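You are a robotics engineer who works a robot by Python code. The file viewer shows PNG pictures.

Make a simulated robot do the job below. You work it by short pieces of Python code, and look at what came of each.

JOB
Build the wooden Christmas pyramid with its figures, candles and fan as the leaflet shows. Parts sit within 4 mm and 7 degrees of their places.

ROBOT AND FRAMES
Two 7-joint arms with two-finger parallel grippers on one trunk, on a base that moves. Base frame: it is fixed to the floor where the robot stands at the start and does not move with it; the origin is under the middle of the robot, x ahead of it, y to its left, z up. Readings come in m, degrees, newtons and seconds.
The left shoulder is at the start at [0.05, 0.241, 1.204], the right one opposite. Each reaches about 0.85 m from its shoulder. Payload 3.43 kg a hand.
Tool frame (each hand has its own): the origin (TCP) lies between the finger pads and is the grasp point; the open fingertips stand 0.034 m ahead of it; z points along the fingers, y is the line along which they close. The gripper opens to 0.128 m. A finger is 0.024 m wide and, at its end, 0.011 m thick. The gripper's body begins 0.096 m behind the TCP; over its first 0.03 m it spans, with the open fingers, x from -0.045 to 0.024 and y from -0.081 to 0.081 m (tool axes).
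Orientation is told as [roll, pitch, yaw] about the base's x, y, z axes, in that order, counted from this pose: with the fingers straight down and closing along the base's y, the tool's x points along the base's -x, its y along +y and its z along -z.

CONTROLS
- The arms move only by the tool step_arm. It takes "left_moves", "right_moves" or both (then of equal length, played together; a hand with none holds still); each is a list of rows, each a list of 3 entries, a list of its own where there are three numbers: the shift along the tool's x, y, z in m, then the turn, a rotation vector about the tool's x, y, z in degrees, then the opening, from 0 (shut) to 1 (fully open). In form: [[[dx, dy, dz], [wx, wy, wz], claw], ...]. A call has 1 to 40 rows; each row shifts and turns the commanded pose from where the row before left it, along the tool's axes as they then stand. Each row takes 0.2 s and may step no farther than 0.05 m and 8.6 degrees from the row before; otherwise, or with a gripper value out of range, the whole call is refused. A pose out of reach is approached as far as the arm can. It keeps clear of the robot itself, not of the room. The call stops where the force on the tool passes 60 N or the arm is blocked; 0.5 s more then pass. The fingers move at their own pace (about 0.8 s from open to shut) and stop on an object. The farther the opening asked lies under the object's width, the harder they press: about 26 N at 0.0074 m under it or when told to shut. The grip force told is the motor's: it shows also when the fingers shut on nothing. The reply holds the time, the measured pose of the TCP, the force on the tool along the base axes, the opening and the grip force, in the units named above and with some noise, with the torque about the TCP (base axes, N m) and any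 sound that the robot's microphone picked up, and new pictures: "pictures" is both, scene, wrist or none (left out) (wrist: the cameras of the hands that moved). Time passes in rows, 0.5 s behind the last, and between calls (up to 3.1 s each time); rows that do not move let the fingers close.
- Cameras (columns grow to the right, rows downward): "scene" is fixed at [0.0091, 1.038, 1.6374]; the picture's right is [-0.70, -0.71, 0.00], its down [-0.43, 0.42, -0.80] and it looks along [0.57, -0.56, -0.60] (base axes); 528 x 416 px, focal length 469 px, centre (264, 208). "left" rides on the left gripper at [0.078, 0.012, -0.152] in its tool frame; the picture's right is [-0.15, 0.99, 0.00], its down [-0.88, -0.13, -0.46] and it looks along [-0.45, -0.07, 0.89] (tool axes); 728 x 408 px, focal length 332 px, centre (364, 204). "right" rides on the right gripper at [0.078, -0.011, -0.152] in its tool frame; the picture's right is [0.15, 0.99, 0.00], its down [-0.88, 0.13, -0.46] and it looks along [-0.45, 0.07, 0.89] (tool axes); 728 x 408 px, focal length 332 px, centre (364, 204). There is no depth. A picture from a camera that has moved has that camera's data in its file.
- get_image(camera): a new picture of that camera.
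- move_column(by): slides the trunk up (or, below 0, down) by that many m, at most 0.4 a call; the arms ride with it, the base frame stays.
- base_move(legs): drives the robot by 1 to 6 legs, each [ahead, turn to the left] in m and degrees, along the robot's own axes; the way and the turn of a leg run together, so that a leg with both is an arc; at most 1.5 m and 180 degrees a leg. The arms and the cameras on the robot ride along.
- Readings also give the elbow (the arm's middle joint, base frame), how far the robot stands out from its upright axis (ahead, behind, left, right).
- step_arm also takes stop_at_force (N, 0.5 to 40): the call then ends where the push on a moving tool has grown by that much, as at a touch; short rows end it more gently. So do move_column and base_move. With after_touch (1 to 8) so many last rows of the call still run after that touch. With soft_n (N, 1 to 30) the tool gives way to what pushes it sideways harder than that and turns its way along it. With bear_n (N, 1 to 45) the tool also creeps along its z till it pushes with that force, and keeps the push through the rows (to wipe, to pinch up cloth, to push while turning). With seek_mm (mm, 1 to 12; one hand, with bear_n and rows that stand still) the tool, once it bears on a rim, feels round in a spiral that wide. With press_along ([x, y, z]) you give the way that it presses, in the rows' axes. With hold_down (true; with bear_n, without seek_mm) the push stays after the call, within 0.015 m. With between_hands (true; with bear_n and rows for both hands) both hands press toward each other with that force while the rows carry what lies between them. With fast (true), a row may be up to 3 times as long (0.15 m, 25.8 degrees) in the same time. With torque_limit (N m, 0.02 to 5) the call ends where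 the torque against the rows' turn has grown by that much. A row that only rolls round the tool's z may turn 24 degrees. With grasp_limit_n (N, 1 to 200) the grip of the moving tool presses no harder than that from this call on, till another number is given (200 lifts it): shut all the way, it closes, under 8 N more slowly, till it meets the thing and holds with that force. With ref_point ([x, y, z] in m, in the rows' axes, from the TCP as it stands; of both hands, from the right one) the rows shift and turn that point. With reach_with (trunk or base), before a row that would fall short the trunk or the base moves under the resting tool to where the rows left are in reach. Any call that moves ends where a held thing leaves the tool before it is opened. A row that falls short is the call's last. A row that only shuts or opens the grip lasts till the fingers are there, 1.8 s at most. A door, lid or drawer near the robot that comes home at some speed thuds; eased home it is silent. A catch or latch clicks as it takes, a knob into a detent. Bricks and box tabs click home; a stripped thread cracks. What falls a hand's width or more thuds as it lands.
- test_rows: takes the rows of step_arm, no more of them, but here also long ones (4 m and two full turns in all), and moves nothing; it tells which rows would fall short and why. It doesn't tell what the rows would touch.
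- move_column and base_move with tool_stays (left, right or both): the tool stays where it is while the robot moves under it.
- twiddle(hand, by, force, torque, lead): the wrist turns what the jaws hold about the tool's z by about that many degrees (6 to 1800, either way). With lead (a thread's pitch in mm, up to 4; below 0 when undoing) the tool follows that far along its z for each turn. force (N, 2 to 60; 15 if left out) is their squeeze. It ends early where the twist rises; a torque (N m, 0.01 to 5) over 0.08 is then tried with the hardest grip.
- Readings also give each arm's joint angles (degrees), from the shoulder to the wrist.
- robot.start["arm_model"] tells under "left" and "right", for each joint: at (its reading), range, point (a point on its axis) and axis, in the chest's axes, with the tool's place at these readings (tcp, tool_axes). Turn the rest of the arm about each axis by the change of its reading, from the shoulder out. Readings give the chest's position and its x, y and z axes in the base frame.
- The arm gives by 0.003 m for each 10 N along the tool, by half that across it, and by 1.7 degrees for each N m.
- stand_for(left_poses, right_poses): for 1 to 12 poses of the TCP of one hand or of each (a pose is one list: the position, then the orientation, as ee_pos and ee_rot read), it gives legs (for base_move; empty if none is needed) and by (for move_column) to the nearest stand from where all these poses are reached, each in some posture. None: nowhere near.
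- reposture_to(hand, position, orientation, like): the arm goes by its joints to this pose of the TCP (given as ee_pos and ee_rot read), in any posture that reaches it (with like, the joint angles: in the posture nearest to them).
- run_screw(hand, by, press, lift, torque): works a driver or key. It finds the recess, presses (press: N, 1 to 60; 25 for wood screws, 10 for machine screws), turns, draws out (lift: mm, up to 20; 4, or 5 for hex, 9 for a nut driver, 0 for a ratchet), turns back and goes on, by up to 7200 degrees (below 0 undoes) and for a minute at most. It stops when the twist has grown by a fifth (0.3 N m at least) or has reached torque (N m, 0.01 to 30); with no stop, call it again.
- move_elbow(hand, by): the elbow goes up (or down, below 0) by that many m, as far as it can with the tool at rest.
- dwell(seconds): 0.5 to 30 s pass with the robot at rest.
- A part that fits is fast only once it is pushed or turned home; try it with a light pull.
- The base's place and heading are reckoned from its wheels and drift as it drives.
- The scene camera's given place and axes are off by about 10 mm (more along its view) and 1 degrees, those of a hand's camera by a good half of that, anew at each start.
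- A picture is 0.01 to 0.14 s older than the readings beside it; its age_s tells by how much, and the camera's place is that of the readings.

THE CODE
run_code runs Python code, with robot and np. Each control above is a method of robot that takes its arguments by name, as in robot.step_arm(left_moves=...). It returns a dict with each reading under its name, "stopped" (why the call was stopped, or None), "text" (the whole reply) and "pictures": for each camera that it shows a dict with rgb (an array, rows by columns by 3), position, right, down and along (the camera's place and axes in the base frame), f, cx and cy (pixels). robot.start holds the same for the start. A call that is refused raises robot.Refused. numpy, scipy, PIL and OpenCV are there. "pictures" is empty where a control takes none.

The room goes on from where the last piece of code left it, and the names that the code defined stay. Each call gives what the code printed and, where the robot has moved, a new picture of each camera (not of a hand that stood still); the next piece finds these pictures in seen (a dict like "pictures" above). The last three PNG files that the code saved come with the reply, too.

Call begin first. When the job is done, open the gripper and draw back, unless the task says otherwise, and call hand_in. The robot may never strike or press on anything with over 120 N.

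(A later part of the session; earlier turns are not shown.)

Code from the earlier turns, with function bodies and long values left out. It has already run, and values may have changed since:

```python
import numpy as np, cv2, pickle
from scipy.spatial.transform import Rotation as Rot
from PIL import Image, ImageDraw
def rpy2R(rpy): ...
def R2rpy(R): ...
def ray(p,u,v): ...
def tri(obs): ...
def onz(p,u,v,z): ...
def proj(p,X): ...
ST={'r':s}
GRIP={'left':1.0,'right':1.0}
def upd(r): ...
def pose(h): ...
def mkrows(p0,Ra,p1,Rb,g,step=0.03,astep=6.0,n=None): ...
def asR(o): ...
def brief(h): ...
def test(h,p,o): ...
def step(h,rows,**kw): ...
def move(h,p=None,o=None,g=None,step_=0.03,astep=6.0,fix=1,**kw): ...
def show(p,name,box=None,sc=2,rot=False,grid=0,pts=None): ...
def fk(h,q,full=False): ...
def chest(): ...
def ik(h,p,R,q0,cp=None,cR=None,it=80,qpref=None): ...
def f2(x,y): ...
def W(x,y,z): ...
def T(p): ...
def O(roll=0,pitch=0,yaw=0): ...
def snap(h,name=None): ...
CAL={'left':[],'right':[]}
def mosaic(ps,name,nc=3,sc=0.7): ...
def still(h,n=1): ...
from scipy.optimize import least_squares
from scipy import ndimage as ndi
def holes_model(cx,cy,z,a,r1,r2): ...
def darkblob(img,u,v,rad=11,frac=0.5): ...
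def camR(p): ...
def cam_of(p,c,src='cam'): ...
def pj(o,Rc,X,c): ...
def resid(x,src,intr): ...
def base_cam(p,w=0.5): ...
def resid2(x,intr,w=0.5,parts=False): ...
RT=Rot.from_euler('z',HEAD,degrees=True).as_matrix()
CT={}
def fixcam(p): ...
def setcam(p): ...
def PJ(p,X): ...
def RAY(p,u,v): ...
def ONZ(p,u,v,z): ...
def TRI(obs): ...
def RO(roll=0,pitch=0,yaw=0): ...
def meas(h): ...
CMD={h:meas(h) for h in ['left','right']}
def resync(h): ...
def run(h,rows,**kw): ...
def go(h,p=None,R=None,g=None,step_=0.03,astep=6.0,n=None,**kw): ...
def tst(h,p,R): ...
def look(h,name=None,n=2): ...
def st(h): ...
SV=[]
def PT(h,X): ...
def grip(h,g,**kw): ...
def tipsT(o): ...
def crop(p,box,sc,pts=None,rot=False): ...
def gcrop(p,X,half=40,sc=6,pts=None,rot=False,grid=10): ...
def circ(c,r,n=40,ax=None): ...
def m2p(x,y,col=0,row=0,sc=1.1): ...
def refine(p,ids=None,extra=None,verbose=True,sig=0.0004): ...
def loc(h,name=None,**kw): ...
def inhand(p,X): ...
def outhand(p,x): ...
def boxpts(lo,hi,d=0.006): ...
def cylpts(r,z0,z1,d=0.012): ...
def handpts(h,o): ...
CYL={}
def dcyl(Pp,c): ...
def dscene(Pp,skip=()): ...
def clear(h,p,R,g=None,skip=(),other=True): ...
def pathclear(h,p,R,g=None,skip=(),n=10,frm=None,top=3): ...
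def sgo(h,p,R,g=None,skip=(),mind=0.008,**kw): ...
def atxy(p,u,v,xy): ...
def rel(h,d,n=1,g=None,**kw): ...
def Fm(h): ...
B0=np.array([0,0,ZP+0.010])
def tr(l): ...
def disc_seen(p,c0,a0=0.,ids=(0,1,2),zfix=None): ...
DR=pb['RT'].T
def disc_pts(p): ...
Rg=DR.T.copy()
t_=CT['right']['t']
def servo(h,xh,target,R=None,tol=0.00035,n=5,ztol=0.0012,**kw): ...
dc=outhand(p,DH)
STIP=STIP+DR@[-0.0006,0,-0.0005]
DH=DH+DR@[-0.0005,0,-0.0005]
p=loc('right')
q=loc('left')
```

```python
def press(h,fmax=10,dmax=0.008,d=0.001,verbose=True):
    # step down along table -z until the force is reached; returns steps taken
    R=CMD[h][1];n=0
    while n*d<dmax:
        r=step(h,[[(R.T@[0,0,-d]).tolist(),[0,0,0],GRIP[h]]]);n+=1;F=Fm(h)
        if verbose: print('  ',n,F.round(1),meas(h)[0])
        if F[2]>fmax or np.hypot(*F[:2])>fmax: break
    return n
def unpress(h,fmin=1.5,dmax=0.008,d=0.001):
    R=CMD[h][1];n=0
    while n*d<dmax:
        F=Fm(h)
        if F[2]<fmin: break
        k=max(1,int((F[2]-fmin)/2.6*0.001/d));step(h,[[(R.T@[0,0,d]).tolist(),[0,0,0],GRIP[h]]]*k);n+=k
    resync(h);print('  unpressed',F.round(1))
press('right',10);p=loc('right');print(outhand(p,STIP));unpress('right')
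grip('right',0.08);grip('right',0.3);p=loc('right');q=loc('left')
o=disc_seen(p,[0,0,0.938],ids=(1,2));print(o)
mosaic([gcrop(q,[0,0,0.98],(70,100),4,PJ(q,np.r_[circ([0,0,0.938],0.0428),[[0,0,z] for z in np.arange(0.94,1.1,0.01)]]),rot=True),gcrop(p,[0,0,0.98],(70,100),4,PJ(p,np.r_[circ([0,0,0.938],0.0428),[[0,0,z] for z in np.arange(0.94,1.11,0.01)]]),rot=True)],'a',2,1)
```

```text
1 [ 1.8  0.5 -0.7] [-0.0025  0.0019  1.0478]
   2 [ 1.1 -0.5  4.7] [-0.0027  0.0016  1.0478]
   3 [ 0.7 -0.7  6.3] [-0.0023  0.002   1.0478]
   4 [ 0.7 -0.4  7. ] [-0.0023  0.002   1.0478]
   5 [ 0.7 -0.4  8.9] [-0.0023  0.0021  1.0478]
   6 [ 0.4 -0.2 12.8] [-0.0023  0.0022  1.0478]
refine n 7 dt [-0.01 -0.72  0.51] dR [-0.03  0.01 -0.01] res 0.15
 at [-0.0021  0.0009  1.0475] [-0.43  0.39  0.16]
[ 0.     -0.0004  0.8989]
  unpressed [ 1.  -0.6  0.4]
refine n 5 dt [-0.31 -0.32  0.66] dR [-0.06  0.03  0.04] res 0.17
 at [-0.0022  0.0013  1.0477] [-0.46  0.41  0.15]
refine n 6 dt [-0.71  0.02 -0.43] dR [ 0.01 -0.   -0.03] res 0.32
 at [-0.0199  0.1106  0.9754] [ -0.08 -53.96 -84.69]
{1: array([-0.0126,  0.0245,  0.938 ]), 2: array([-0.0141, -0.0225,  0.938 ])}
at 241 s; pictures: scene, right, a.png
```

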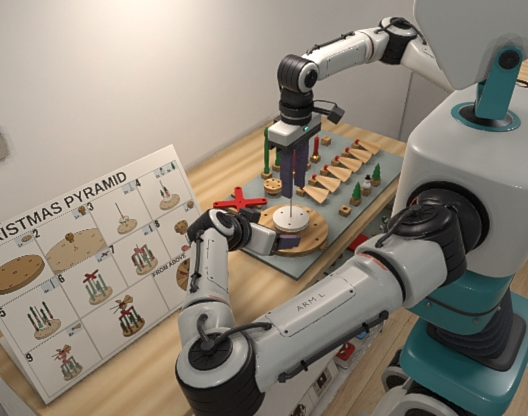

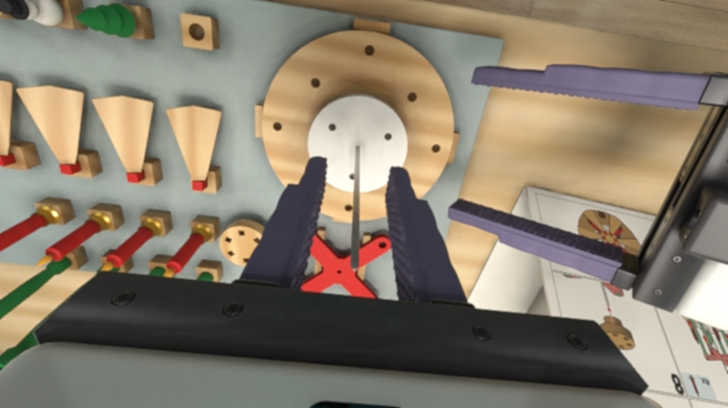

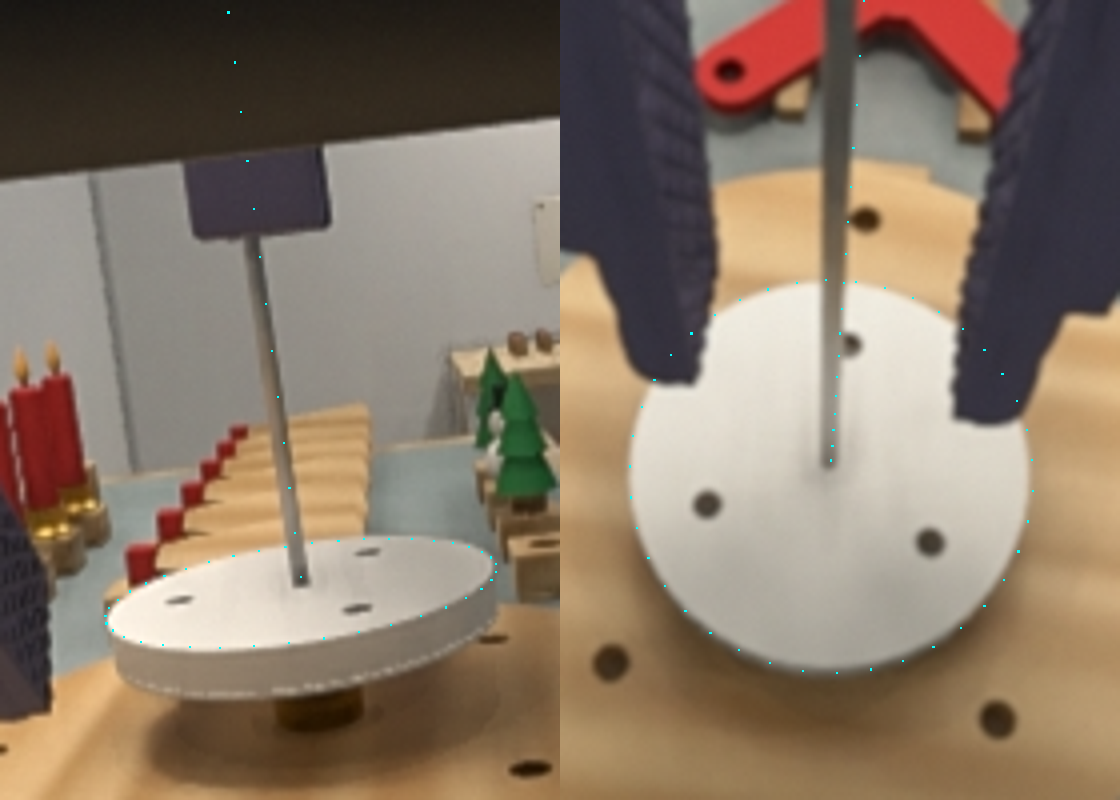

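```python
go('right',[-0.002,0.001,1.16],[0,0,0],step_=0.012)
CYL['shaft']=(0.001,0.002,0.006,0.9,1.102);CYL['disc']=(0,0,0.043,0.9,0.939)
pt=loc('right','shaft_top0')
sgo('right',[-0.06,-0.20,1.13],[0,-10,20])
sgo('right',[-0.075,-0.25,1.02],[0,-35,25],g=0.8)
pf=loc('right')
FIG=dict(tree1=np.array([-0.0679,-0.1955,0.908]),snow=np.array([-0.0685,-0.2505,0.908]),tree2=np.array([-0.067,-0.307,0.908]))
def side_warp(p,base,rw=0.02,z0=-0.005,z1=0.06,res=0.0001,axis=None):
    # picture resampled on the upright plane through the part that faces the camera
    d=np.asarray(base)-p['o'];d[2]=0;d/=np.linalg.norm(d);e=np.array([d[1],-d[0],0])
    xs=np.arange(-rw,rw,res);zs=np.arange(z1,z0,-res)
    G=np.asarray(base)+xs[None,:,None]*e+zs[:,None,None]*np.array([0,0,1.]);uv=PJ(p,G).astype(np.float32)
    im=Image.fromarray(cv2.remap(p['rgb'],uv[...,0],uv[...,1],cv2.INTER_CUBIC));dr=ImageDraw.Draw(im)
    for z in np.arange(np.ceil(z0*200)/200,z1,0.005):
        Y=(z1-z)/res;dr.line([0,Y,8,Y],fill=(255,255,0));dr.text((10,Y-5),'%d'%round(z*1000),fill=(255,255,0));dr.line([rw/res-2,Y,rw/res+2,Y],fill=(0,255,255))
    for x in np.arange(-np.floor(rw*200)/200,rw,0.005):
        X=(x+rw)/res;dr.line([X,0,X,8],fill=(255,255,0));dr.text((X-4,10),'%d'%round(x*1000),fill=(255,255,0))
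    return np.array(im)
q=loc('left')
mosaic([side_warp(q,FIG['tree1']),side_warp(SV[1],FIG['tree1']),side_warp(SV[1],FIG['snow']),side_warp(SV[1],FIG['tree2']),side_warp(SV[3],FIG['tree1']),side_warp(pf,FIG['tree1']),side_warp(pf,FIG['snow']),side_warp(pf,FIG['tree2'])],'a',4,1)
```

```text
refine n 8 dt [ 0.15 -0.24  0.75] dR [-0.03 -0.02 -0.06] res 0.14
 at [-0.0014 -0.0002  1.1598] [-0.1   0.07  0.17]
Traceback (most recent call last):
  File "code42", line 6, in <module>
    sgo('right',[-0.075,-0.25,1.02],[0,-35,25],g=0.8)
    ~~~^^^^^^^^^^^^^^^^^^^^^^^^^^^^^^^^^^^^^^^^^^^^^^
  File "code27", line 49, in sgo
    if 'every row' not in t: raise Exception(t)
                             ^^^^^^^^^^^^^^^^^^
Exception: right hand would fall short: row 3, 4 (row 3: joint 4 at its end (1 is at the shoulder); short by 0.032 m and 7.0 degrees; the last pose is in reach with the trunk moved by -0.15 m; with reach_with the robot looks for a place from which the rows are in reach)
at 246 s; pictures: scene, right
```

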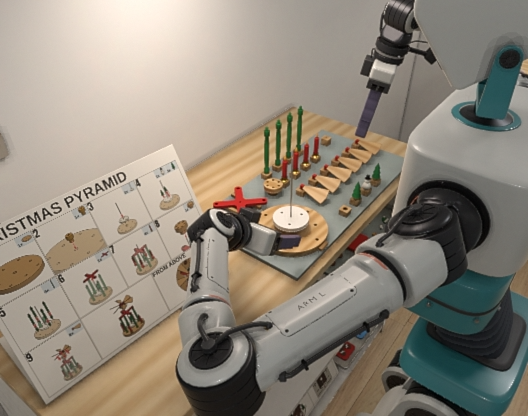

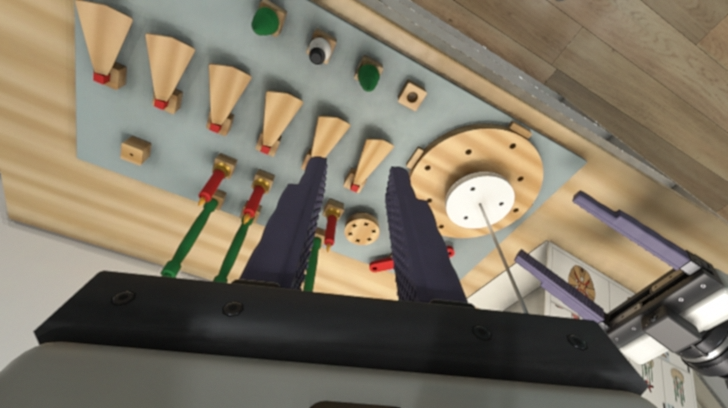

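```python
pf=loc('right')
FIG=dict(tree1=np.array([-0.0679,-0.1955,0.908]),snow=np.array([-0.0685,-0.2505,0.908]),tree2=np.array([-0.067,-0.307,0.908]))
def side_warp(p,base,rw=0.02,z0=-0.005,z1=0.06,res=0.0001,axis=None):
    d=np.asarray(base)-p['o'];d[2]=0;d/=np.linalg.norm(d);e=np.array([d[1],-d[0],0])
    xs=np.arange(-rw,rw,res);zs=np.arange(z1,z0,-res)
    G=np.asarray(base)+xs[None,:,None]*e+zs[:,None,None]*np.array([0,0,1.]);uv=PJ(p,G).astype(np.float32)
    im=Image.fromarray(cv2.remap(p['rgb'],uv[...,0],uv[...,1],cv2.INTER_CUBIC));dr=ImageDraw.Draw(im)
    for z in np.arange(np.ceil(z0*200)/200,z1,0.005):
        Y=(z1-z)/res;dr.line([0,Y,8,Y],fill=(255,255,0));dr.text((10,Y-5),'%d'%round(z*1000),fill=(255,255,0));dr.line([rw/res-2,Y,rw/res+2,Y],fill=(0,255,255))
    for x in np.arange(-np.floor(rw*200)/200,rw,0.005):
        X=(x+rw)/res;dr.line([X,0,X,8],fill=(255,255,0));dr.text((X-4,10),'%d'%round(x*1000),fill=(255,255,0))
    return np.array(im)
q=loc('left')
mosaic([side_warp(q,FIG['tree1']),side_warp(SV[1],FIG['tree1']),side_warp(SV[1],FIG['snow']),side_warp(SV[1],FIG['tree2']),side_warp(SV[3],FIG['tree1']),side_warp(CAL['left'][5],FIG['tree1']),side_warp(SV[2],FIG['snow']),side_warp(SV[0],FIG['tree2'])],'a',4,1)
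```

```text
refine n 5 dt [ 0.86 -0.82  0.27] dR [-0.   -0.11  0.02] res 0.12
 at [-0.0603 -0.1992  1.1287] [  0.19 -10.15  19.94]
refine n 5 dt [-0.69 -0.03 -0.4 ] dR [ 0.02 -0.01 -0.  ] res 0.15
 at [-0.0199  0.1105  0.9754] [ -0.06 -53.95 -84.68]
at 247 s; pictures: scene, a.png
```

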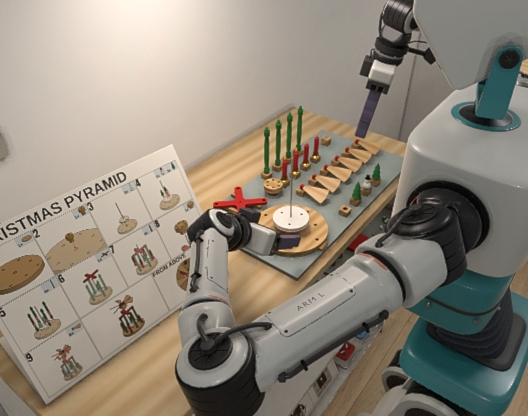

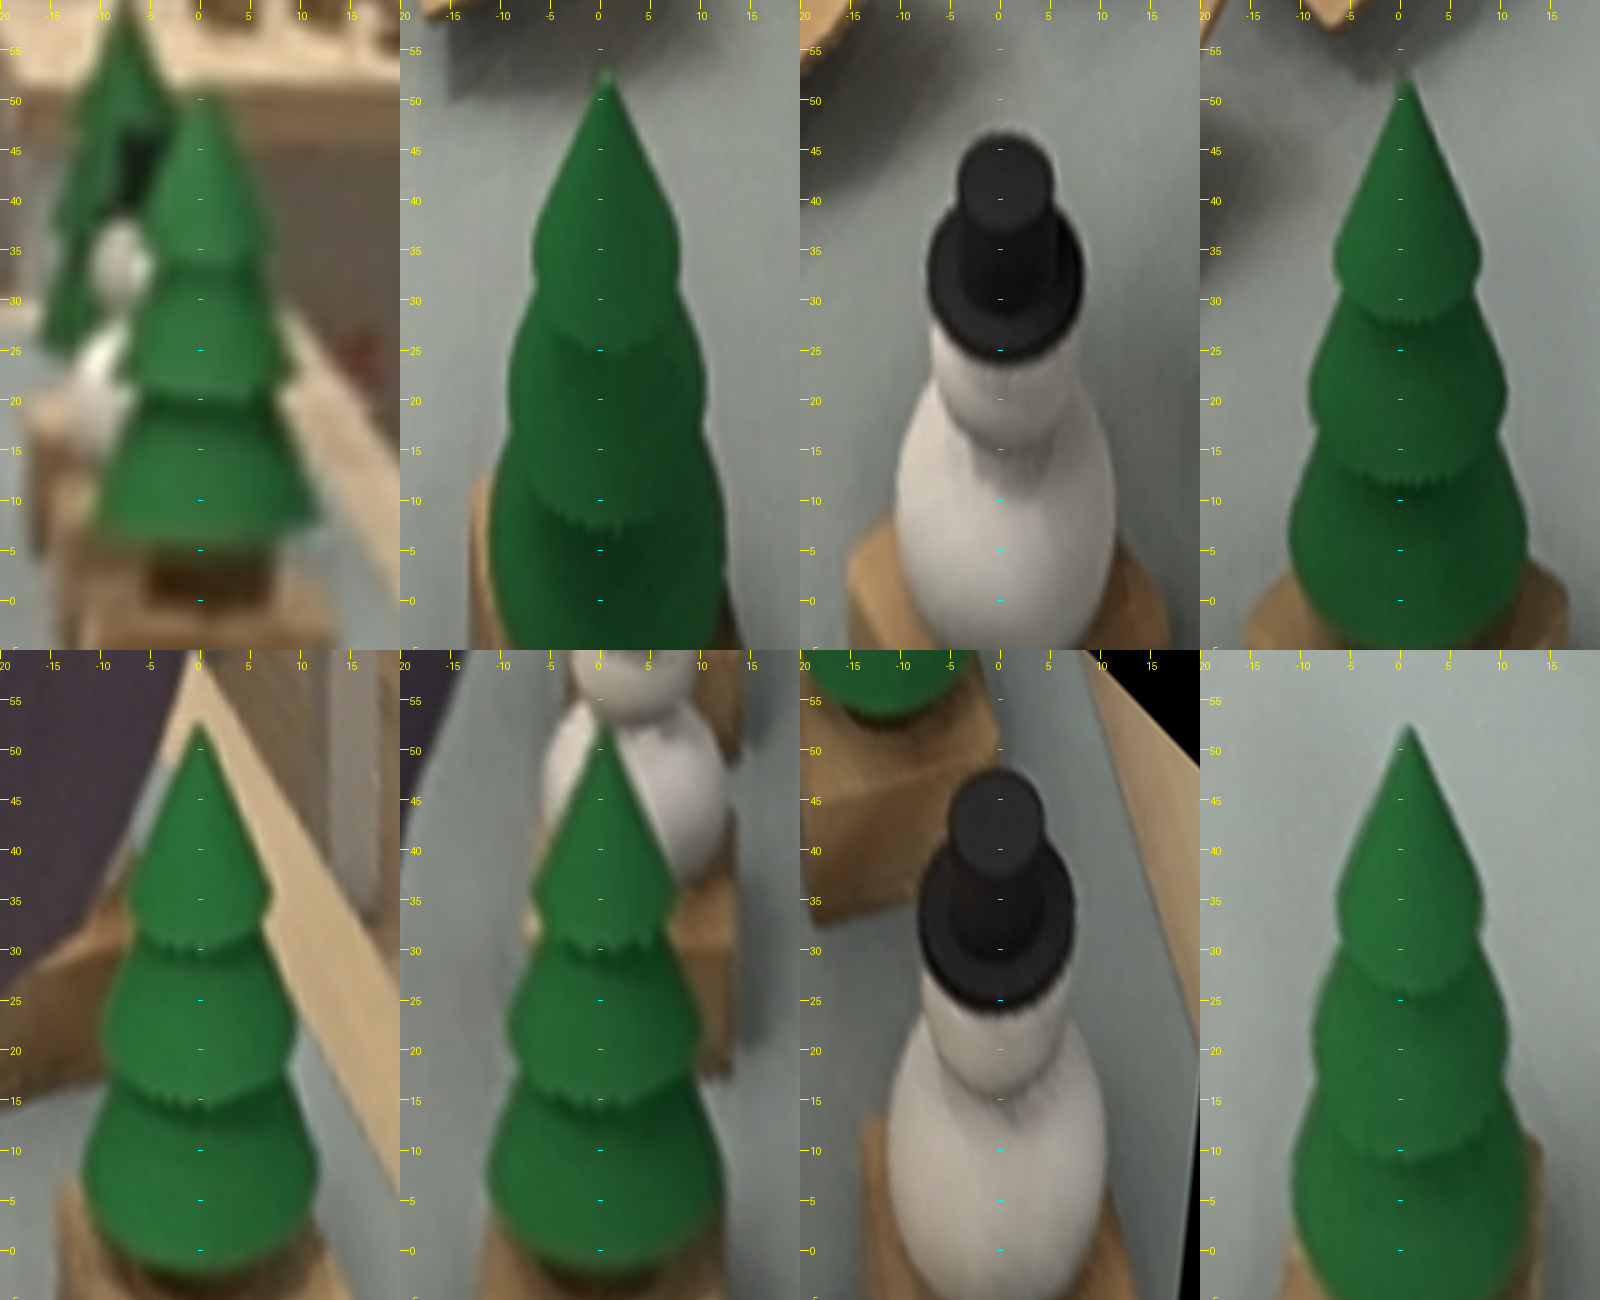

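```python
def sph(r,zc,n=9,a0=-80,a1=80): return [(r*np.cos(t),zc+r*np.sin(t)) for t in np.radians(np.linspace(a0,a1,n))]
PROF={'tree':np.array([(6,0),(6,7),(12,7),(7.3,21),(10,21),(5.2,35),(7.5,35),(0.4,53)])*1e-3,
      'snow':np.array(sph(11,10,13,-62,62)+sph(7.6,26,9,-50,55)+[(8,32.3),(8,33.6),(5,33.6),(5,42)])*1e-3}
def finger_mask(p,pad=1.5):
    h=p['hand'];o=p['open']+0.002;m=np.zeros((408,728),np.uint8)
    for sg in (1,-1):
        for lo,hi in [([-0.012,o/2,0.0],[0.012,o/2+0.011,0.034]),([-0.012,o/2,-0.096],[0.012,o/2+0.016,0.008])]:
            c=np.array([[x,sg*y,z] for x in (lo[0],hi[0]) for y in (lo[1],hi[1]) for z in (lo[2],hi[2])])
            cv2.fillConvexPoly(m,cv2.convexHull(np.round(PT(h,c)).astype(np.int32)),1)
    c=np.array([[x,y,z] for x in (-0.045,0.025) for y in (-0.1,0.1) for z in (-0.096,-0.12)])
    cv2.fillConvexPoly(m,cv2.convexHull(np.round(PT(h,c)).astype(np.int32)),1)
    return ndi.distance_transform_edt(m==0)<=pad
def rings(prof,na=96):
    t=np.linspace(0,2*np.pi,na,endpoint=False)
    return np.stack([np.stack([r*np.cos(t),r*np.sin(t),z+0*t],1) for r,z in prof])
def silh(p,b,A,prof,ss=8):
    Rg_=rings(prof);uv=PJ(p,b+Rg_@A.T);lo=np.floor(uv.reshape(-1,2).min(0))-3;hi=np.ceil(uv.reshape(-1,2).max(0))+3
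    m=np.zeros(((hi-lo)[::-1]*ss).astype(int),np.uint8)
    for i in range(len(prof)-1):
        cv2.fillConvexPoly(m,cv2.convexHull(np.round((np.r_[uv[i],uv[i+1]]-lo)*ss).astype(np.int32)),1)
    sd=ndi.gaussian_filter(ndi.distance_transform_edt(m)-ndi.distance_transform_edt(1-m),1.5)/ss
    dense=[]
    for i in range(len(prof)-1):
        n=max(1,int(np.linalg.norm(prof[i+1]-prof[i])/0.0008))
        dense+=[prof[i]+(prof[i+1]-prof[i])*k/n for k in range(n)]
    L=rings(np.array(dense+[prof[-1]])).reshape(-1,3);U=PJ(p,b+L@A.T);g=((U-lo)*ss)[:,::-1].T
    d=ndi.map_coordinates(sd,g,order=1);k=np.where(d<0.13)[0]
    cell={}
    for j in k[np.argsort(d[k])]: cell.setdefault(tuple((U[j]/1.2).astype(int)),j)
    k=np.array(list(cell.values()));gy,gx=np.gradient(ndi.gaussian_filter(sd,3))
    N=-np.stack([ndi.map_coordinates(gx,g[:,k],order=1),ndi.map_coordinates(gy,g[:,k],order=1)],1);N/=np.linalg.norm(N,axis=1,keepdims=True)+1e-12
    return L[k],U[k],N
def edge_off(p,U,N,rng_=2.5):
    if 'fm' not in p: p['fm']=finger_mask(p)
    img=p['rgb'].astype(np.float32);ts=np.arange(-rng_-0.5,rng_+0.51,0.25)
    Q=(U[:,None,:]+ts[None,:,None]*N[:,None,:]).astype(np.float32)
    Tn=np.stack([-N[:,1],N[:,0]],1)[:,None,:].astype(np.float32)
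    V=sum(cv2.remap(img,(Q+k*Tn)[...,0],(Q+k*Tn)[...,1],cv2.INTER_CUBIC) for k in (-0.7,0,0.7))/3
    G=np.linalg.norm(V[:,4:]-V[:,:-4],axis=2);tt=ts[2:-2];j=G.argmax(1);i=np.arange(len(U))
    ok=(j>0)&(j<len(tt)-1)&(G[i,j]>12);jj=np.clip(j,1,len(tt)-2)
    a,b,c=G[i,jj-1],G[i,jj],G[i,jj+1];off=tt[jj]+0.25*0.5*(a-c)/(a-2*b+c-1e-9)
    ui=np.round(U).astype(int);ins=(ui[:,0]>3)&(ui[:,0]<724)&(ui[:,1]>3)&(ui[:,1]<404)
    ok&=ins;ok[ins]&=~p['fm'][ui[ins,1],ui[ins,0]]
    return off,ok
def fitrev(ps,b,prof,A=None,sig=(3e-3,3e-3,1e-5,1e-5,1e-5),it=4,zmin=-1,zmax=1,rng0=3.0,verbose=True):
    b=np.array(b,float);A=np.eye(3) if A is None else A.copy();b0=b.copy();A0=A.copy();x=np.zeros(5+len(ps));sig=np.array(sig)
    def ap(x): return b0+x[:3],Rot.from_rotvec([x[3],x[4],0]).as_matrix()@A0
    for k in range(it):
        b,A=ap(x);D=[]
        for p in ps:
            L,U,N=silh(p,b,A,prof);off,ok=edge_off(p,U,N,rng0 if k<2 else 1.5);ok&=(L[:,2]>=zmin)&(L[:,2]<=zmax)
            D.append((p,L[ok],U[ok]+off[ok,None]*N[ok],N[ok]))
        def res(x):
            b,A=ap(x)
            return np.r_[np.concatenate([(((PJ(p,b+L@A.T)-U)*N).sum(1)+x[5+j])/0.3 for j,(p,L,U,N) in enumerate(D)]),x[:5]/sig,x[5:]/0.1]
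        f=least_squares(res,x,loss='cauchy',x_scale=np.r_[np.minimum(sig,[1e-3,1e-3,1e-3,0.02,0.02]),[0.3]*len(ps)]);x=f.x
    b,A=ap(x);e=res(x)[:-len(x)]*0.3
    if verbose: print('fit',b.round(4),'tilt',np.degrees(A[:2,2]).round(2),'n',[len(d[1]) for d in D],'med',np.median(np.abs(e)).round(2),'grow',x[5:].round(2))
    return b,A
def ovl(p,b,prof,A=None,half=45,sc=6,rot=True,extra=None):
    A=np.eye(3) if A is None else A;U=silh(p,b,A,prof)[1][::2]
    if extra is not None: U=np.r_[U,PJ(p,extra)]
    return gcrop(p,b+A@[0,0,prof[:,1].mean()],half,sc,U,rot=rot)
ims=[]
for n,vs in dict(tree1=[SV[1],SV[3],CAL['left'][2]],snow=[SV[0],SV[1],SV[2]],tree2=[SV[0],SV[1],CAL['left'][1]]).items():
    pr=PROF[n[:4]];b,A=fitrev(vs,FIG[n],pr,sig=(3e-3,3e-3,2e-3,0.03,0.03));FIG[n]=b;FIG[n+'A']=A
    ims+=[ovl(p,b,pr,A,45,5) for p in vs]
mosaic(ims,'a',3,1)
```

```text
fit [-0.0682 -0.1963  0.9086] tilt [0.17 0.55] n [147, 123, 149] med 0.19 grow [-0.21 -0.35 -0.24]
fit [-0.0684 -0.2514  0.9076] tilt [0.09 0.18] n [117, 138, 139] med 0.24 grow [-0.05 -0.2  -0.11]
fit [-0.0677 -0.3074  0.9083] tilt [-0.47  1.03] n [141, 167, 10] med 0.15 grow [-0.2  -0.23 -0.83]
at 247 s; pictures: a.png
```

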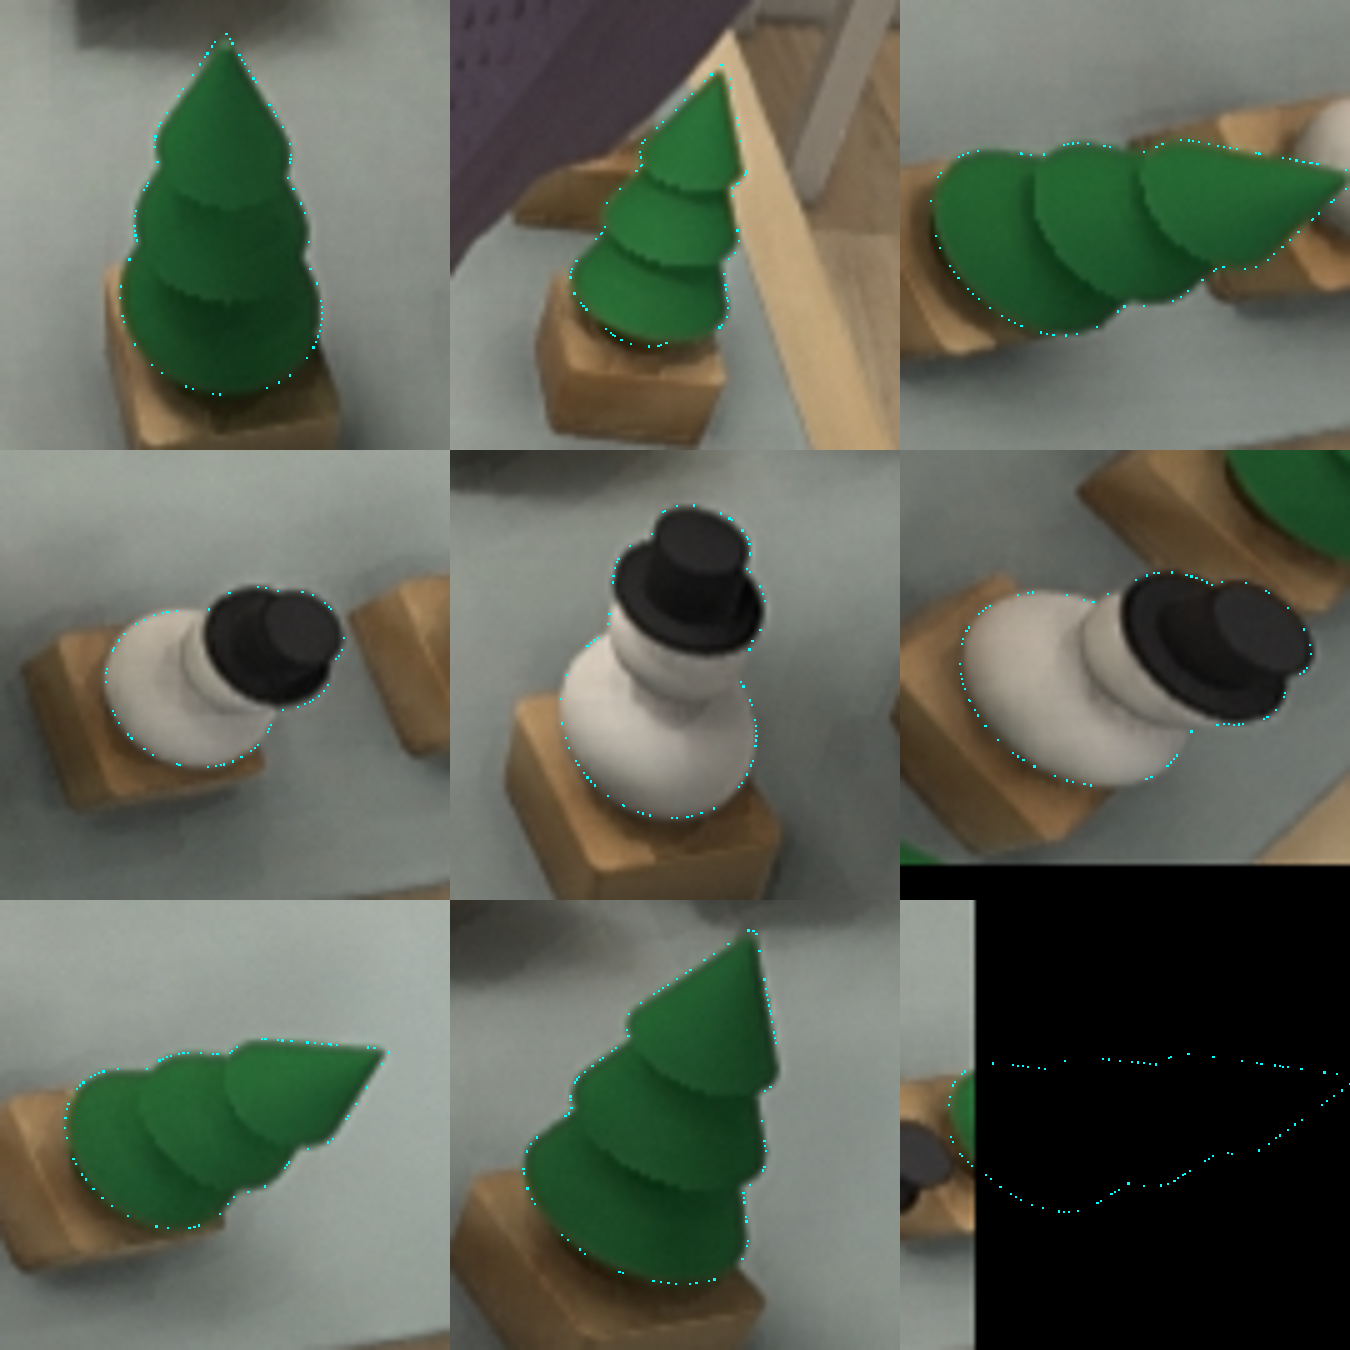

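```python
for n in ['tree1','snow','tree2']: CYL[n]=(FIG[n][0],FIG[n][1],0.012,0.89,0.961 if n!='snow' else 0.951)
def tcp_for(X,R,xh): return np.asarray(X)-R@np.asarray(xh)
def tstseq(h,seq):
    p0,Ra=CMD[h];rows=[]
    for p,R in seq:
        R=np.asarray(R) if np.shape(R)==(3,3) else RO(*R);rows+=mkrows(p0,Ra,np.array(p,float),R,GRIP[h],0.3,45);p0,Ra=np.array(p,float),R
    return robot.test_rows(**{h+'_moves':rows})['text']
GP=np.array([0.0,0,0.028])
for name,al,hg in [('tree2',0,0.021),('snow',-120,0.011)]:
    R=RO(0,-18,al+180);hole=np.array([0.027*np.cos(np.radians(al)),0.027*np.sin(np.radians(al)),0.938])
    a=tcp_for(FIG[name]+[0,0,hg],R,GP);b=tcp_for(hole+[0,0,hg],R,GP)
    print(name,a,b)
    print(sorted(clear('right',a,R,0.28,skip=[name]).items(),key=lambda kv:kv[1])[:3])
    print(sorted(clear('right',b,R,0.28).items(),key=lambda kv:kv[1])[:4])
    print(tstseq('right',[([-0.03,-0.28,1.10],[0,-10,90]),(a+[0,0,0.06],R),(a,R),(a+[0,0,0.06],R),(b+[0.02,-0.12,0.05],R),(b+[0,0,0.03],R),(b,R)]))
```

```text
tree2 [-0.0591 -0.3074  0.9559] [ 0.0357 -0.      0.9856]
[('snow', np.float64(0.008140044946140325)), ('table', np.float64(0.024876474930949022)), ('bl3', np.float64(0.03795765397493734))]
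[('disc', np.float64(0.01058545696972979)), ('shaft', np.float64(0.01438581093427843)), ('bear', np.float64(0.04062263324667863)), ('plate', np.float64(0.04161723069998835))]
every row is in reach
snow [-0.0727 -0.2589  0.9452] [-0.0178 -0.0309  0.9756]
[('tree2', np.float64(0.009372902085201924)), ('table', np.float64(0.014202574745735608)), ('bl2', np.float64(0.02049070835292984))]
[('disc', np.float64(0.0005854569697297807)), ('shaft', np.float64(0.017900472096947895)), ('bear', np.float64(0.031560600887606094)), ('plate', np.float64(0.03161723069998834))]
every row is in reach
at 247 s; pictures: scene
```

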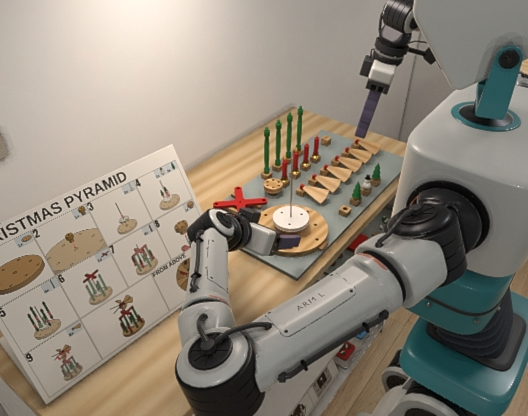

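```python
def approach_pick(h,base,R,hg,prof,g,gp=GP,skip=(),up=0.05,A=None,fitkw={}):
    a=tcp_for(base+[0,0,hg],R,gp)
    sgo(h,a+[0,0,up],R,g=g,skip=skip)
    p=loc(h,verbose=False);b,_=fitrev([p],base,prof,A,**fitkw)
    a=tcp_for(b+[0,0,hg],R,gp)
    sgo(h,a+[0,0,0.004],R,skip=skip,step_=0.008,mind=0.004)
    for i in range(4):
        p=loc(h,verbose=False);b,_=fitrev([p],b,prof,A,**fitkw)
        e=b+[0,0,hg]-outhand(p,gp);eh=e@p['RT'];print('  err in hand',(eh*1e3).round(2))
        if abs(eh[1])<0.0004 and np.linalg.norm(eh)<0.0013: break
        if i<3: rel(h,e*np.where(np.abs(e)<0.0025,0.6,1))
    return p,b
h='right';R=RO(0,-18,60)
sgo(h,[-0.07,-0.25,1.06],R,g=0.25)
p,b=approach_pick(h,FIG['snow'],R,0.028,PROF['snow'],0.25,skip=['snow'])
mosaic([ovl(p,b,PROF['snow'],half=60)],'a',1,1);st(h)
```

```text
at [-0.0742 -0.2584  1.0113] [  0.11 -17.89  59.81]
fit [-0.068  -0.2509  0.9076] tilt [0. 0.] n [92] med 0.12 grow [-0.18]
 at [-0.0714 -0.2586  0.9636] [  0.08 -17.87  59.81]
fit [-0.0693 -0.2533  0.9076] tilt [ 0. -0.] n [100] med 0.11 grow [-0.61]
  err in hand [3.24 0.81 0.34]
 at [-0.073  -0.2593  0.9658] [  0.09 -17.9   59.85]
fit [-0.0685 -0.2507  0.9076] tilt [0. 0.] n [119] med 0.13 grow [-0.19]
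  err in hand [0.01 0.43 3.66]
 at [-0.0716 -0.258   0.9626] [  0.09 -17.9   59.86]
fit [-0.0679 -0.2501  0.9076] tilt [0. 0.] n [118] med 0.15 grow [-0.18]
  err in hand [0.01 0.8  0.38]
 at [-0.0715 -0.2581  0.9626] [  0.08 -17.91  59.85]
fit [-0.0679 -0.2501  0.9076] tilt [0. 0.] n [124] med 0.15 grow [-0.19]
  err in hand [0.03 0.87 0.37]
right T [-0.0716 -0.2587  0.9627] rpy [  0.2 -17.9  59.8] F [ 0.1 -0.  -0.6] M [ 0.01 -0.01 -0.02] open 0.0323 gf 0.1
at 255 s; pictures: scene, right, a.png
```

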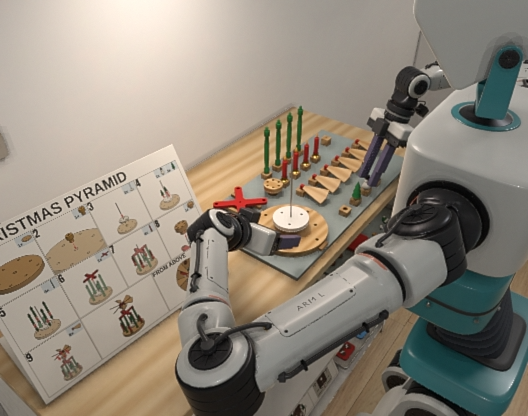

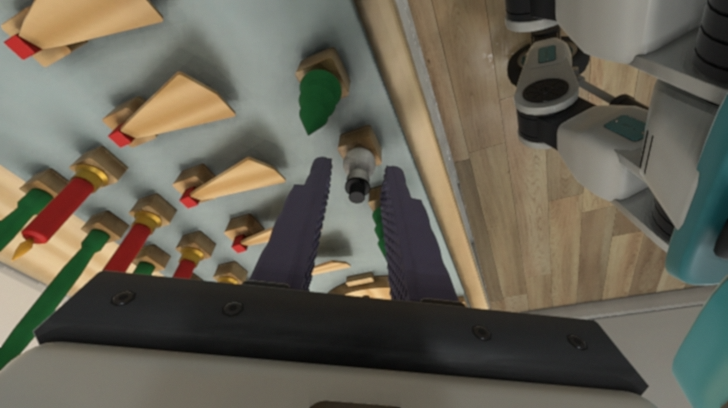

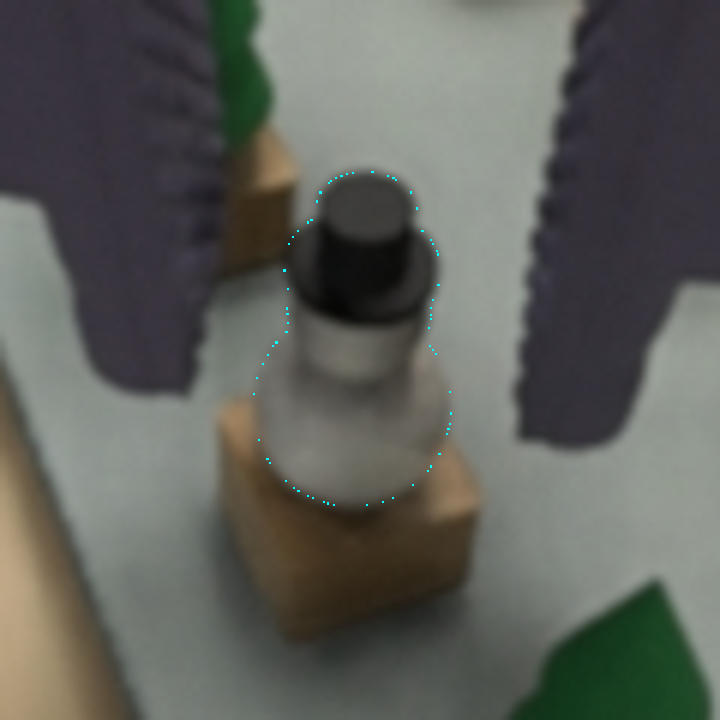

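```python
rel(h,CMD[h][1]@[0,0.0006,0]);p=loc(h,verbose=False);b,_=fitrev([p],b,PROF['snow']);print(inhand(p,b+[0,0,0.028]))
HELD={}
def take(h,p,b,prof,A=None,lift=0.03,fitkw={}):
    A=np.eye(3) if A is None else A
    bh=inhand(p,b);Ah=p['RT'].T@A
    grip(h,0.0);st(h);p1=look(h)
    for dz in [0.003,0.008]:
        rel(h,[0,0,dz],3);F=RT.T@ST['r'][h+'_wrist_force']
        if np.linalg.norm(F)>4: print('force',F)
    rel(h,[0,0,lift-0.011],4);st(h);p2=loc(h,verbose=False)
    HELD[h]=dict(b=bh,A=Ah,prof=prof)
    return p1,p2
def held(p,h=None):
    H=HELD[h or p['hand']];return outhand(p,H['b']),p['RT']@H['A']
def refit(p,others=(),sig=(1e-3,1e-3,3e-4,0.02,0.02),**kw):
    h=p['hand'];b,A=held(p);b2,A2=fitrev([p]+list(others),b,HELD[h]['prof'],A,sig=sig,**kw);print('  shift',((b2-b)*1e3).round(2))
    HELD[h]['b']=inhand(p,b2);HELD[h]['A']=p['RT'].T@A2;return b2,A2
p1,p2=take(h,p,b,PROF['snow'])
mosaic([ovl(x,held(x)[0],PROF['snow'],held(x)[1],50) for x in (p1,p2)],'a',2,1)
del CYL['snow']
```

```text
at [-0.0743 -0.2565  0.9632] [  0.13 -18.02  60.09]
fit [-0.0691 -0.2481  0.9076] tilt [0. 0.] n [107] med 0.14 grow [-0.16]
[-0.0009 -0.0004  0.0293]
right T [-0.0734 -0.2573  0.9635] rpy [  0.2 -18.1  60.2] F [-0.5 -0.   0.5] M [ 0.02  0.03 -0.02] open 0.0146 gf 26.2
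right T [-0.0732 -0.2582  0.9912] rpy [  0.2 -18.1  60.2] F [-0.3  0.9  0.2] M [-0.01  0.02  0.01] open 0.0146 gf 25.9
 at [-0.0734 -0.2583  0.9913] [  0.11 -17.96  60.29]
at 261 s; pictures: scene, right, a.png
```

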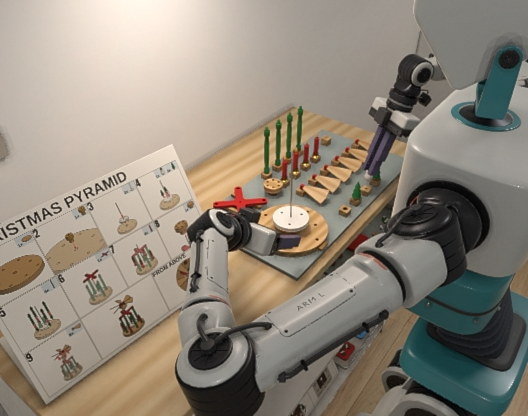

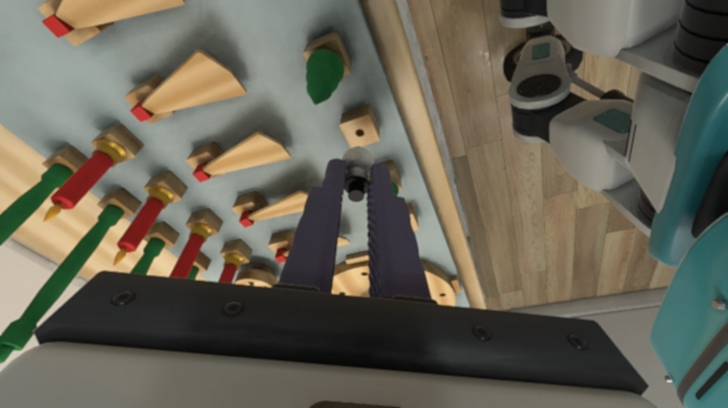

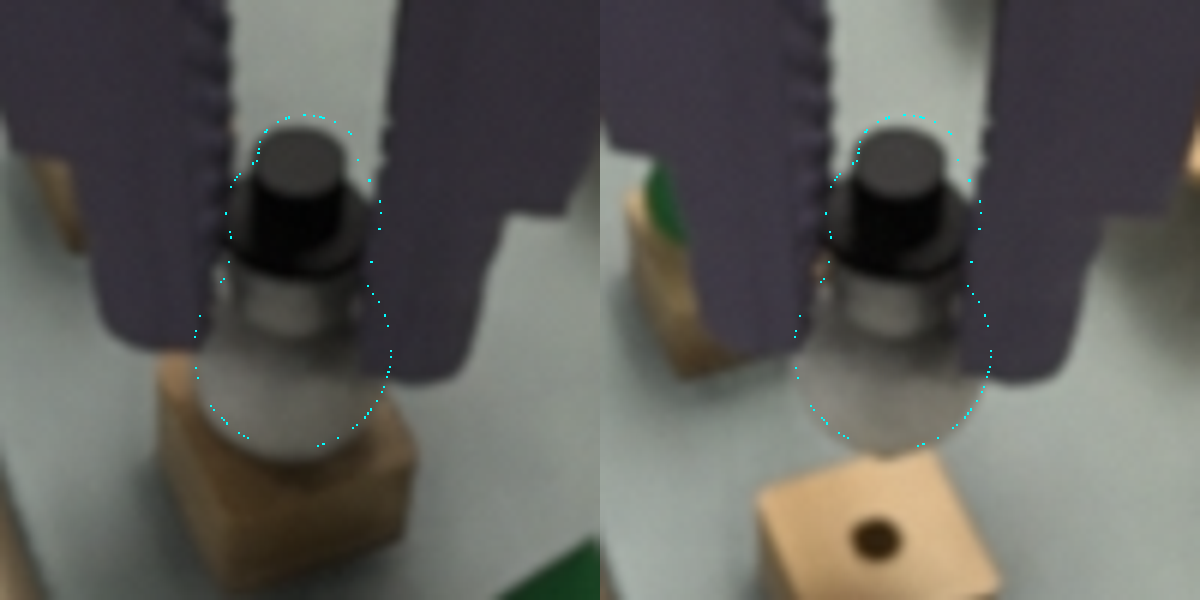

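```python
b,A=refit(p2,sig=(2e-3,2e-3,3e-4,0.005,0.005))
def upright(h,R):
    # tool orientation near R that stands the held part upright
    a=R@HELD[h]['A'][:,2];ax=np.cross(a,[0,0,1.]);s_=np.linalg.norm(ax)
    return Rot.from_rotvec(ax/(s_+1e-12)*np.arcsin(s_)).as_matrix()@R
def hgo(h,base,R,**kw): return sgo(h,tcp_for(base,R,HELD[h]['b']),R,**kw)
R=upright(h,RO(0,-18,60))
hgo(h,[b[0],b[1],0.995],R);hgo(h,[-0.03,-0.055,0.99],R,step_=0.02);hgo(h,[-0.0141,-0.0225,0.965],R,step_=0.01)
p=loc(h);q=loc('left');b,A=held(p)
mosaic([ovl(p,b,PROF['snow'],A,60,6),ovl(q,b,PROF['snow'],A,60,6,extra=[b-[0,0,0.005],b-[0,0,0.01]])],'a',2,1)
```

```text
fit [-0.0691 -0.2511  0.9357] tilt [-0.64  0.38] n [64] med 0.09 grow [-0.37]
  shift [-0.95 -1.23  0.  ]
refine n 6 dt [-0.07 -0.98 -0.07] dR [ 0.02  0.04 -0.04] res 0.13
 at [-0.0166 -0.032   1.0217] [  1.01 -18.27  59.55]
refine n 6 dt [-0.22 -0.13 -0.14] dR [-0.02 -0.03 -0.04] res 0.23
 at [-0.02    0.1105  0.9753] [ -0.04 -53.94 -84.69]
at 267 s; pictures: scene, right, a.png
```

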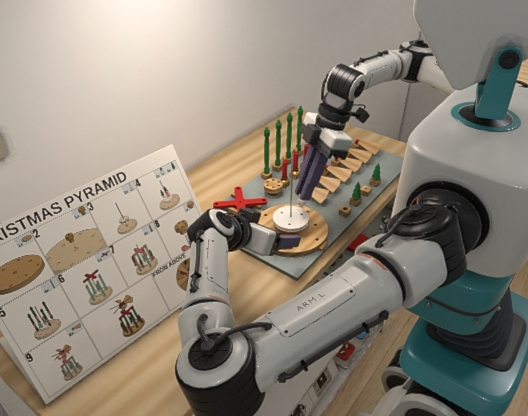

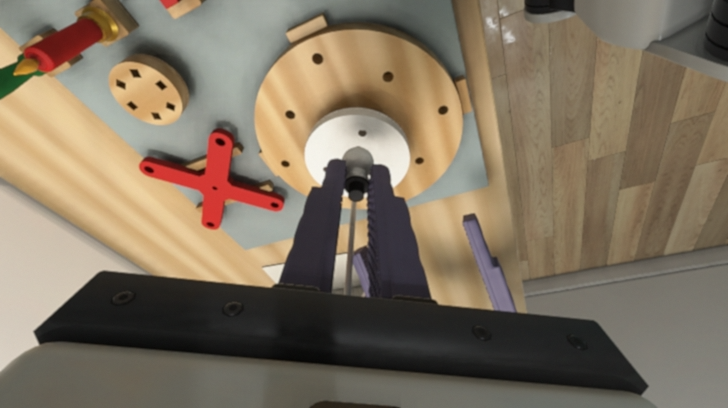

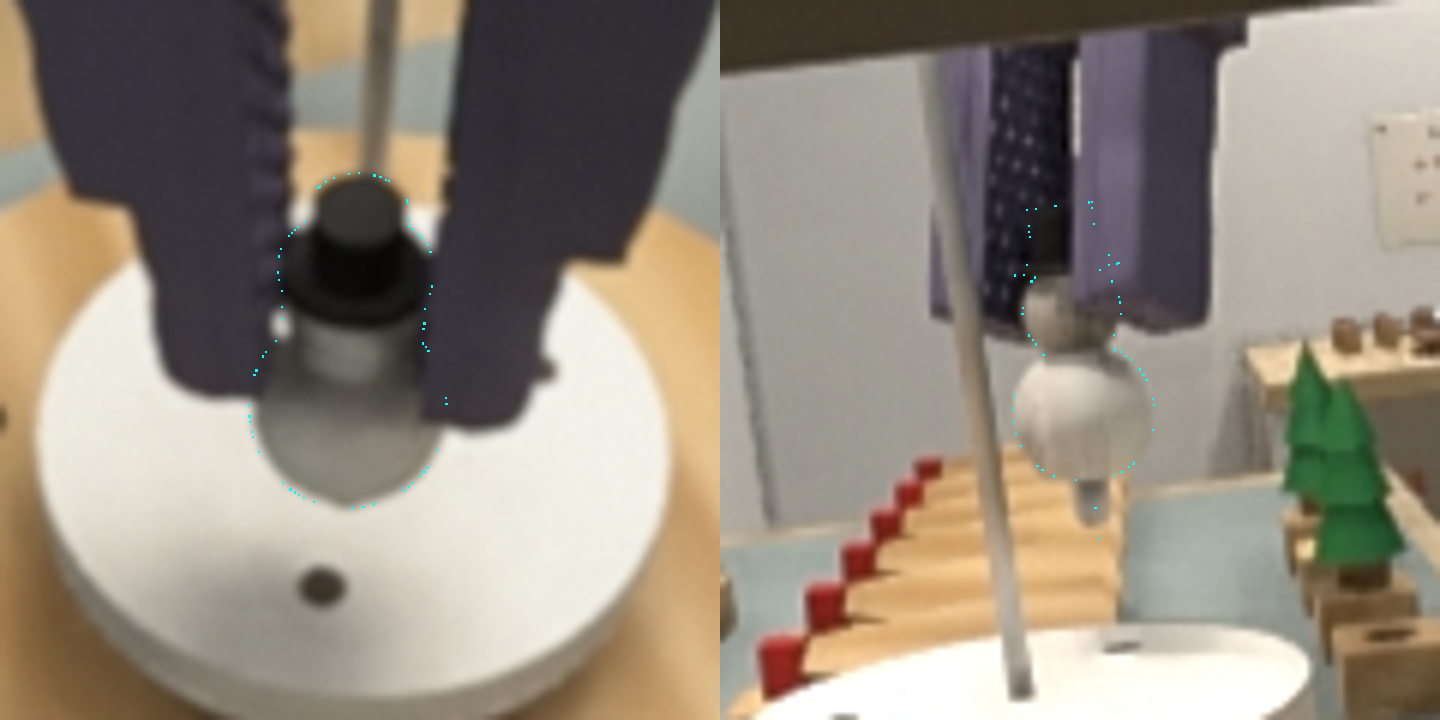

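```python
PEG=np.array([(1.8,-8),(2.5,-7),(2.5,0)])*1e-3
HELD[h]['prof']=np.r_[PEG,PROF['snow']]
b,A=refit(p,[q],sig=(1e-3,1e-3,1e-3,0.02,0.02))
def blob2(p,X,rx=6,ry=6):
    # darkness-weighted centre near the projected point
    u,v=PJ(p,X);g=p['rgb'].astype(float).mean(2)
    for it in range(3):
        u0,v0=int(round(u)),int(round(v));w=g[v0-ry:v0+ry+1,u0-rx:u0+rx+1];bg=np.percentile(w,75);d=np.clip(bg-w-0.3*(bg-w.min()),0,None)
        lab,n=ndi.label(d>0);k=lab[np.unravel_index(np.argmax(d*np.exp(-((np.mgrid[-ry:ry+1,-rx:rx+1]/np.array([ry,rx])[:,None,None])**2).sum(0))),d.shape)];d=d*(lab==k)
        cy,cx=ndi.center_of_mass(d);u,v=u0-rx+cx,v0-ry+cy
    return u,v
X=np.array([-0.0141,-0.0225,0.938]);u1=blob2(p,X);u2=blob2(q,X,6,2);HO,e=TRI([(p,*u1),(q,*u2)]);print(HO,e,ONZ(p,*u1,0.938))
tip=HELD[h]['b']+HELD[h]['A']@[0,0,-0.008]
p=servo(h,tip,HO+[0,0,0.002],upright(h,CMD[h][1]),verbose=False);q=loc('left');b,A=held(p)
mosaic([ovl(p,b,HELD[h]['prof'],A,40,8,extra=circ(HO,0.003,10)),ovl(q,b,HELD[h]['prof'],A,40,8,extra=circ(HO,0.003,6))],'a',2,1)
```

```text
fit [-0.0125 -0.024   0.9658] tilt [-0.32 -0.08] n [72, 84] med 0.14 grow [-0.53 -0.17]
  shift [ 0.36  0.23 -0.35]
[-0.0148 -0.0228  0.9389] [0.3444 0.3444] [-0.0142 -0.0223  0.938 ]
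 at [-0.0165 -0.0322  1.0218] [  1.   -18.27  59.54]
  err mm [ -2.4    1.32 -16.96]
 at [-0.0182 -0.0315  1.0055] [  1.   -18.26  59.54]
  err mm [-0.76  0.67 -0.7 ]
 at [-0.0187 -0.0307  1.0044] [  1.02 -18.27  59.54]
  err mm [-0.21 -0.2   0.43]
refine n 6 dt [-0.18 -0.16 -0.12] dR [-0.02 -0.03 -0.05] res 0.22
 at [-0.02    0.1105  0.9754] [ -0.04 -53.94 -84.69]
at 270 s; pictures: scene, right, a.png
```

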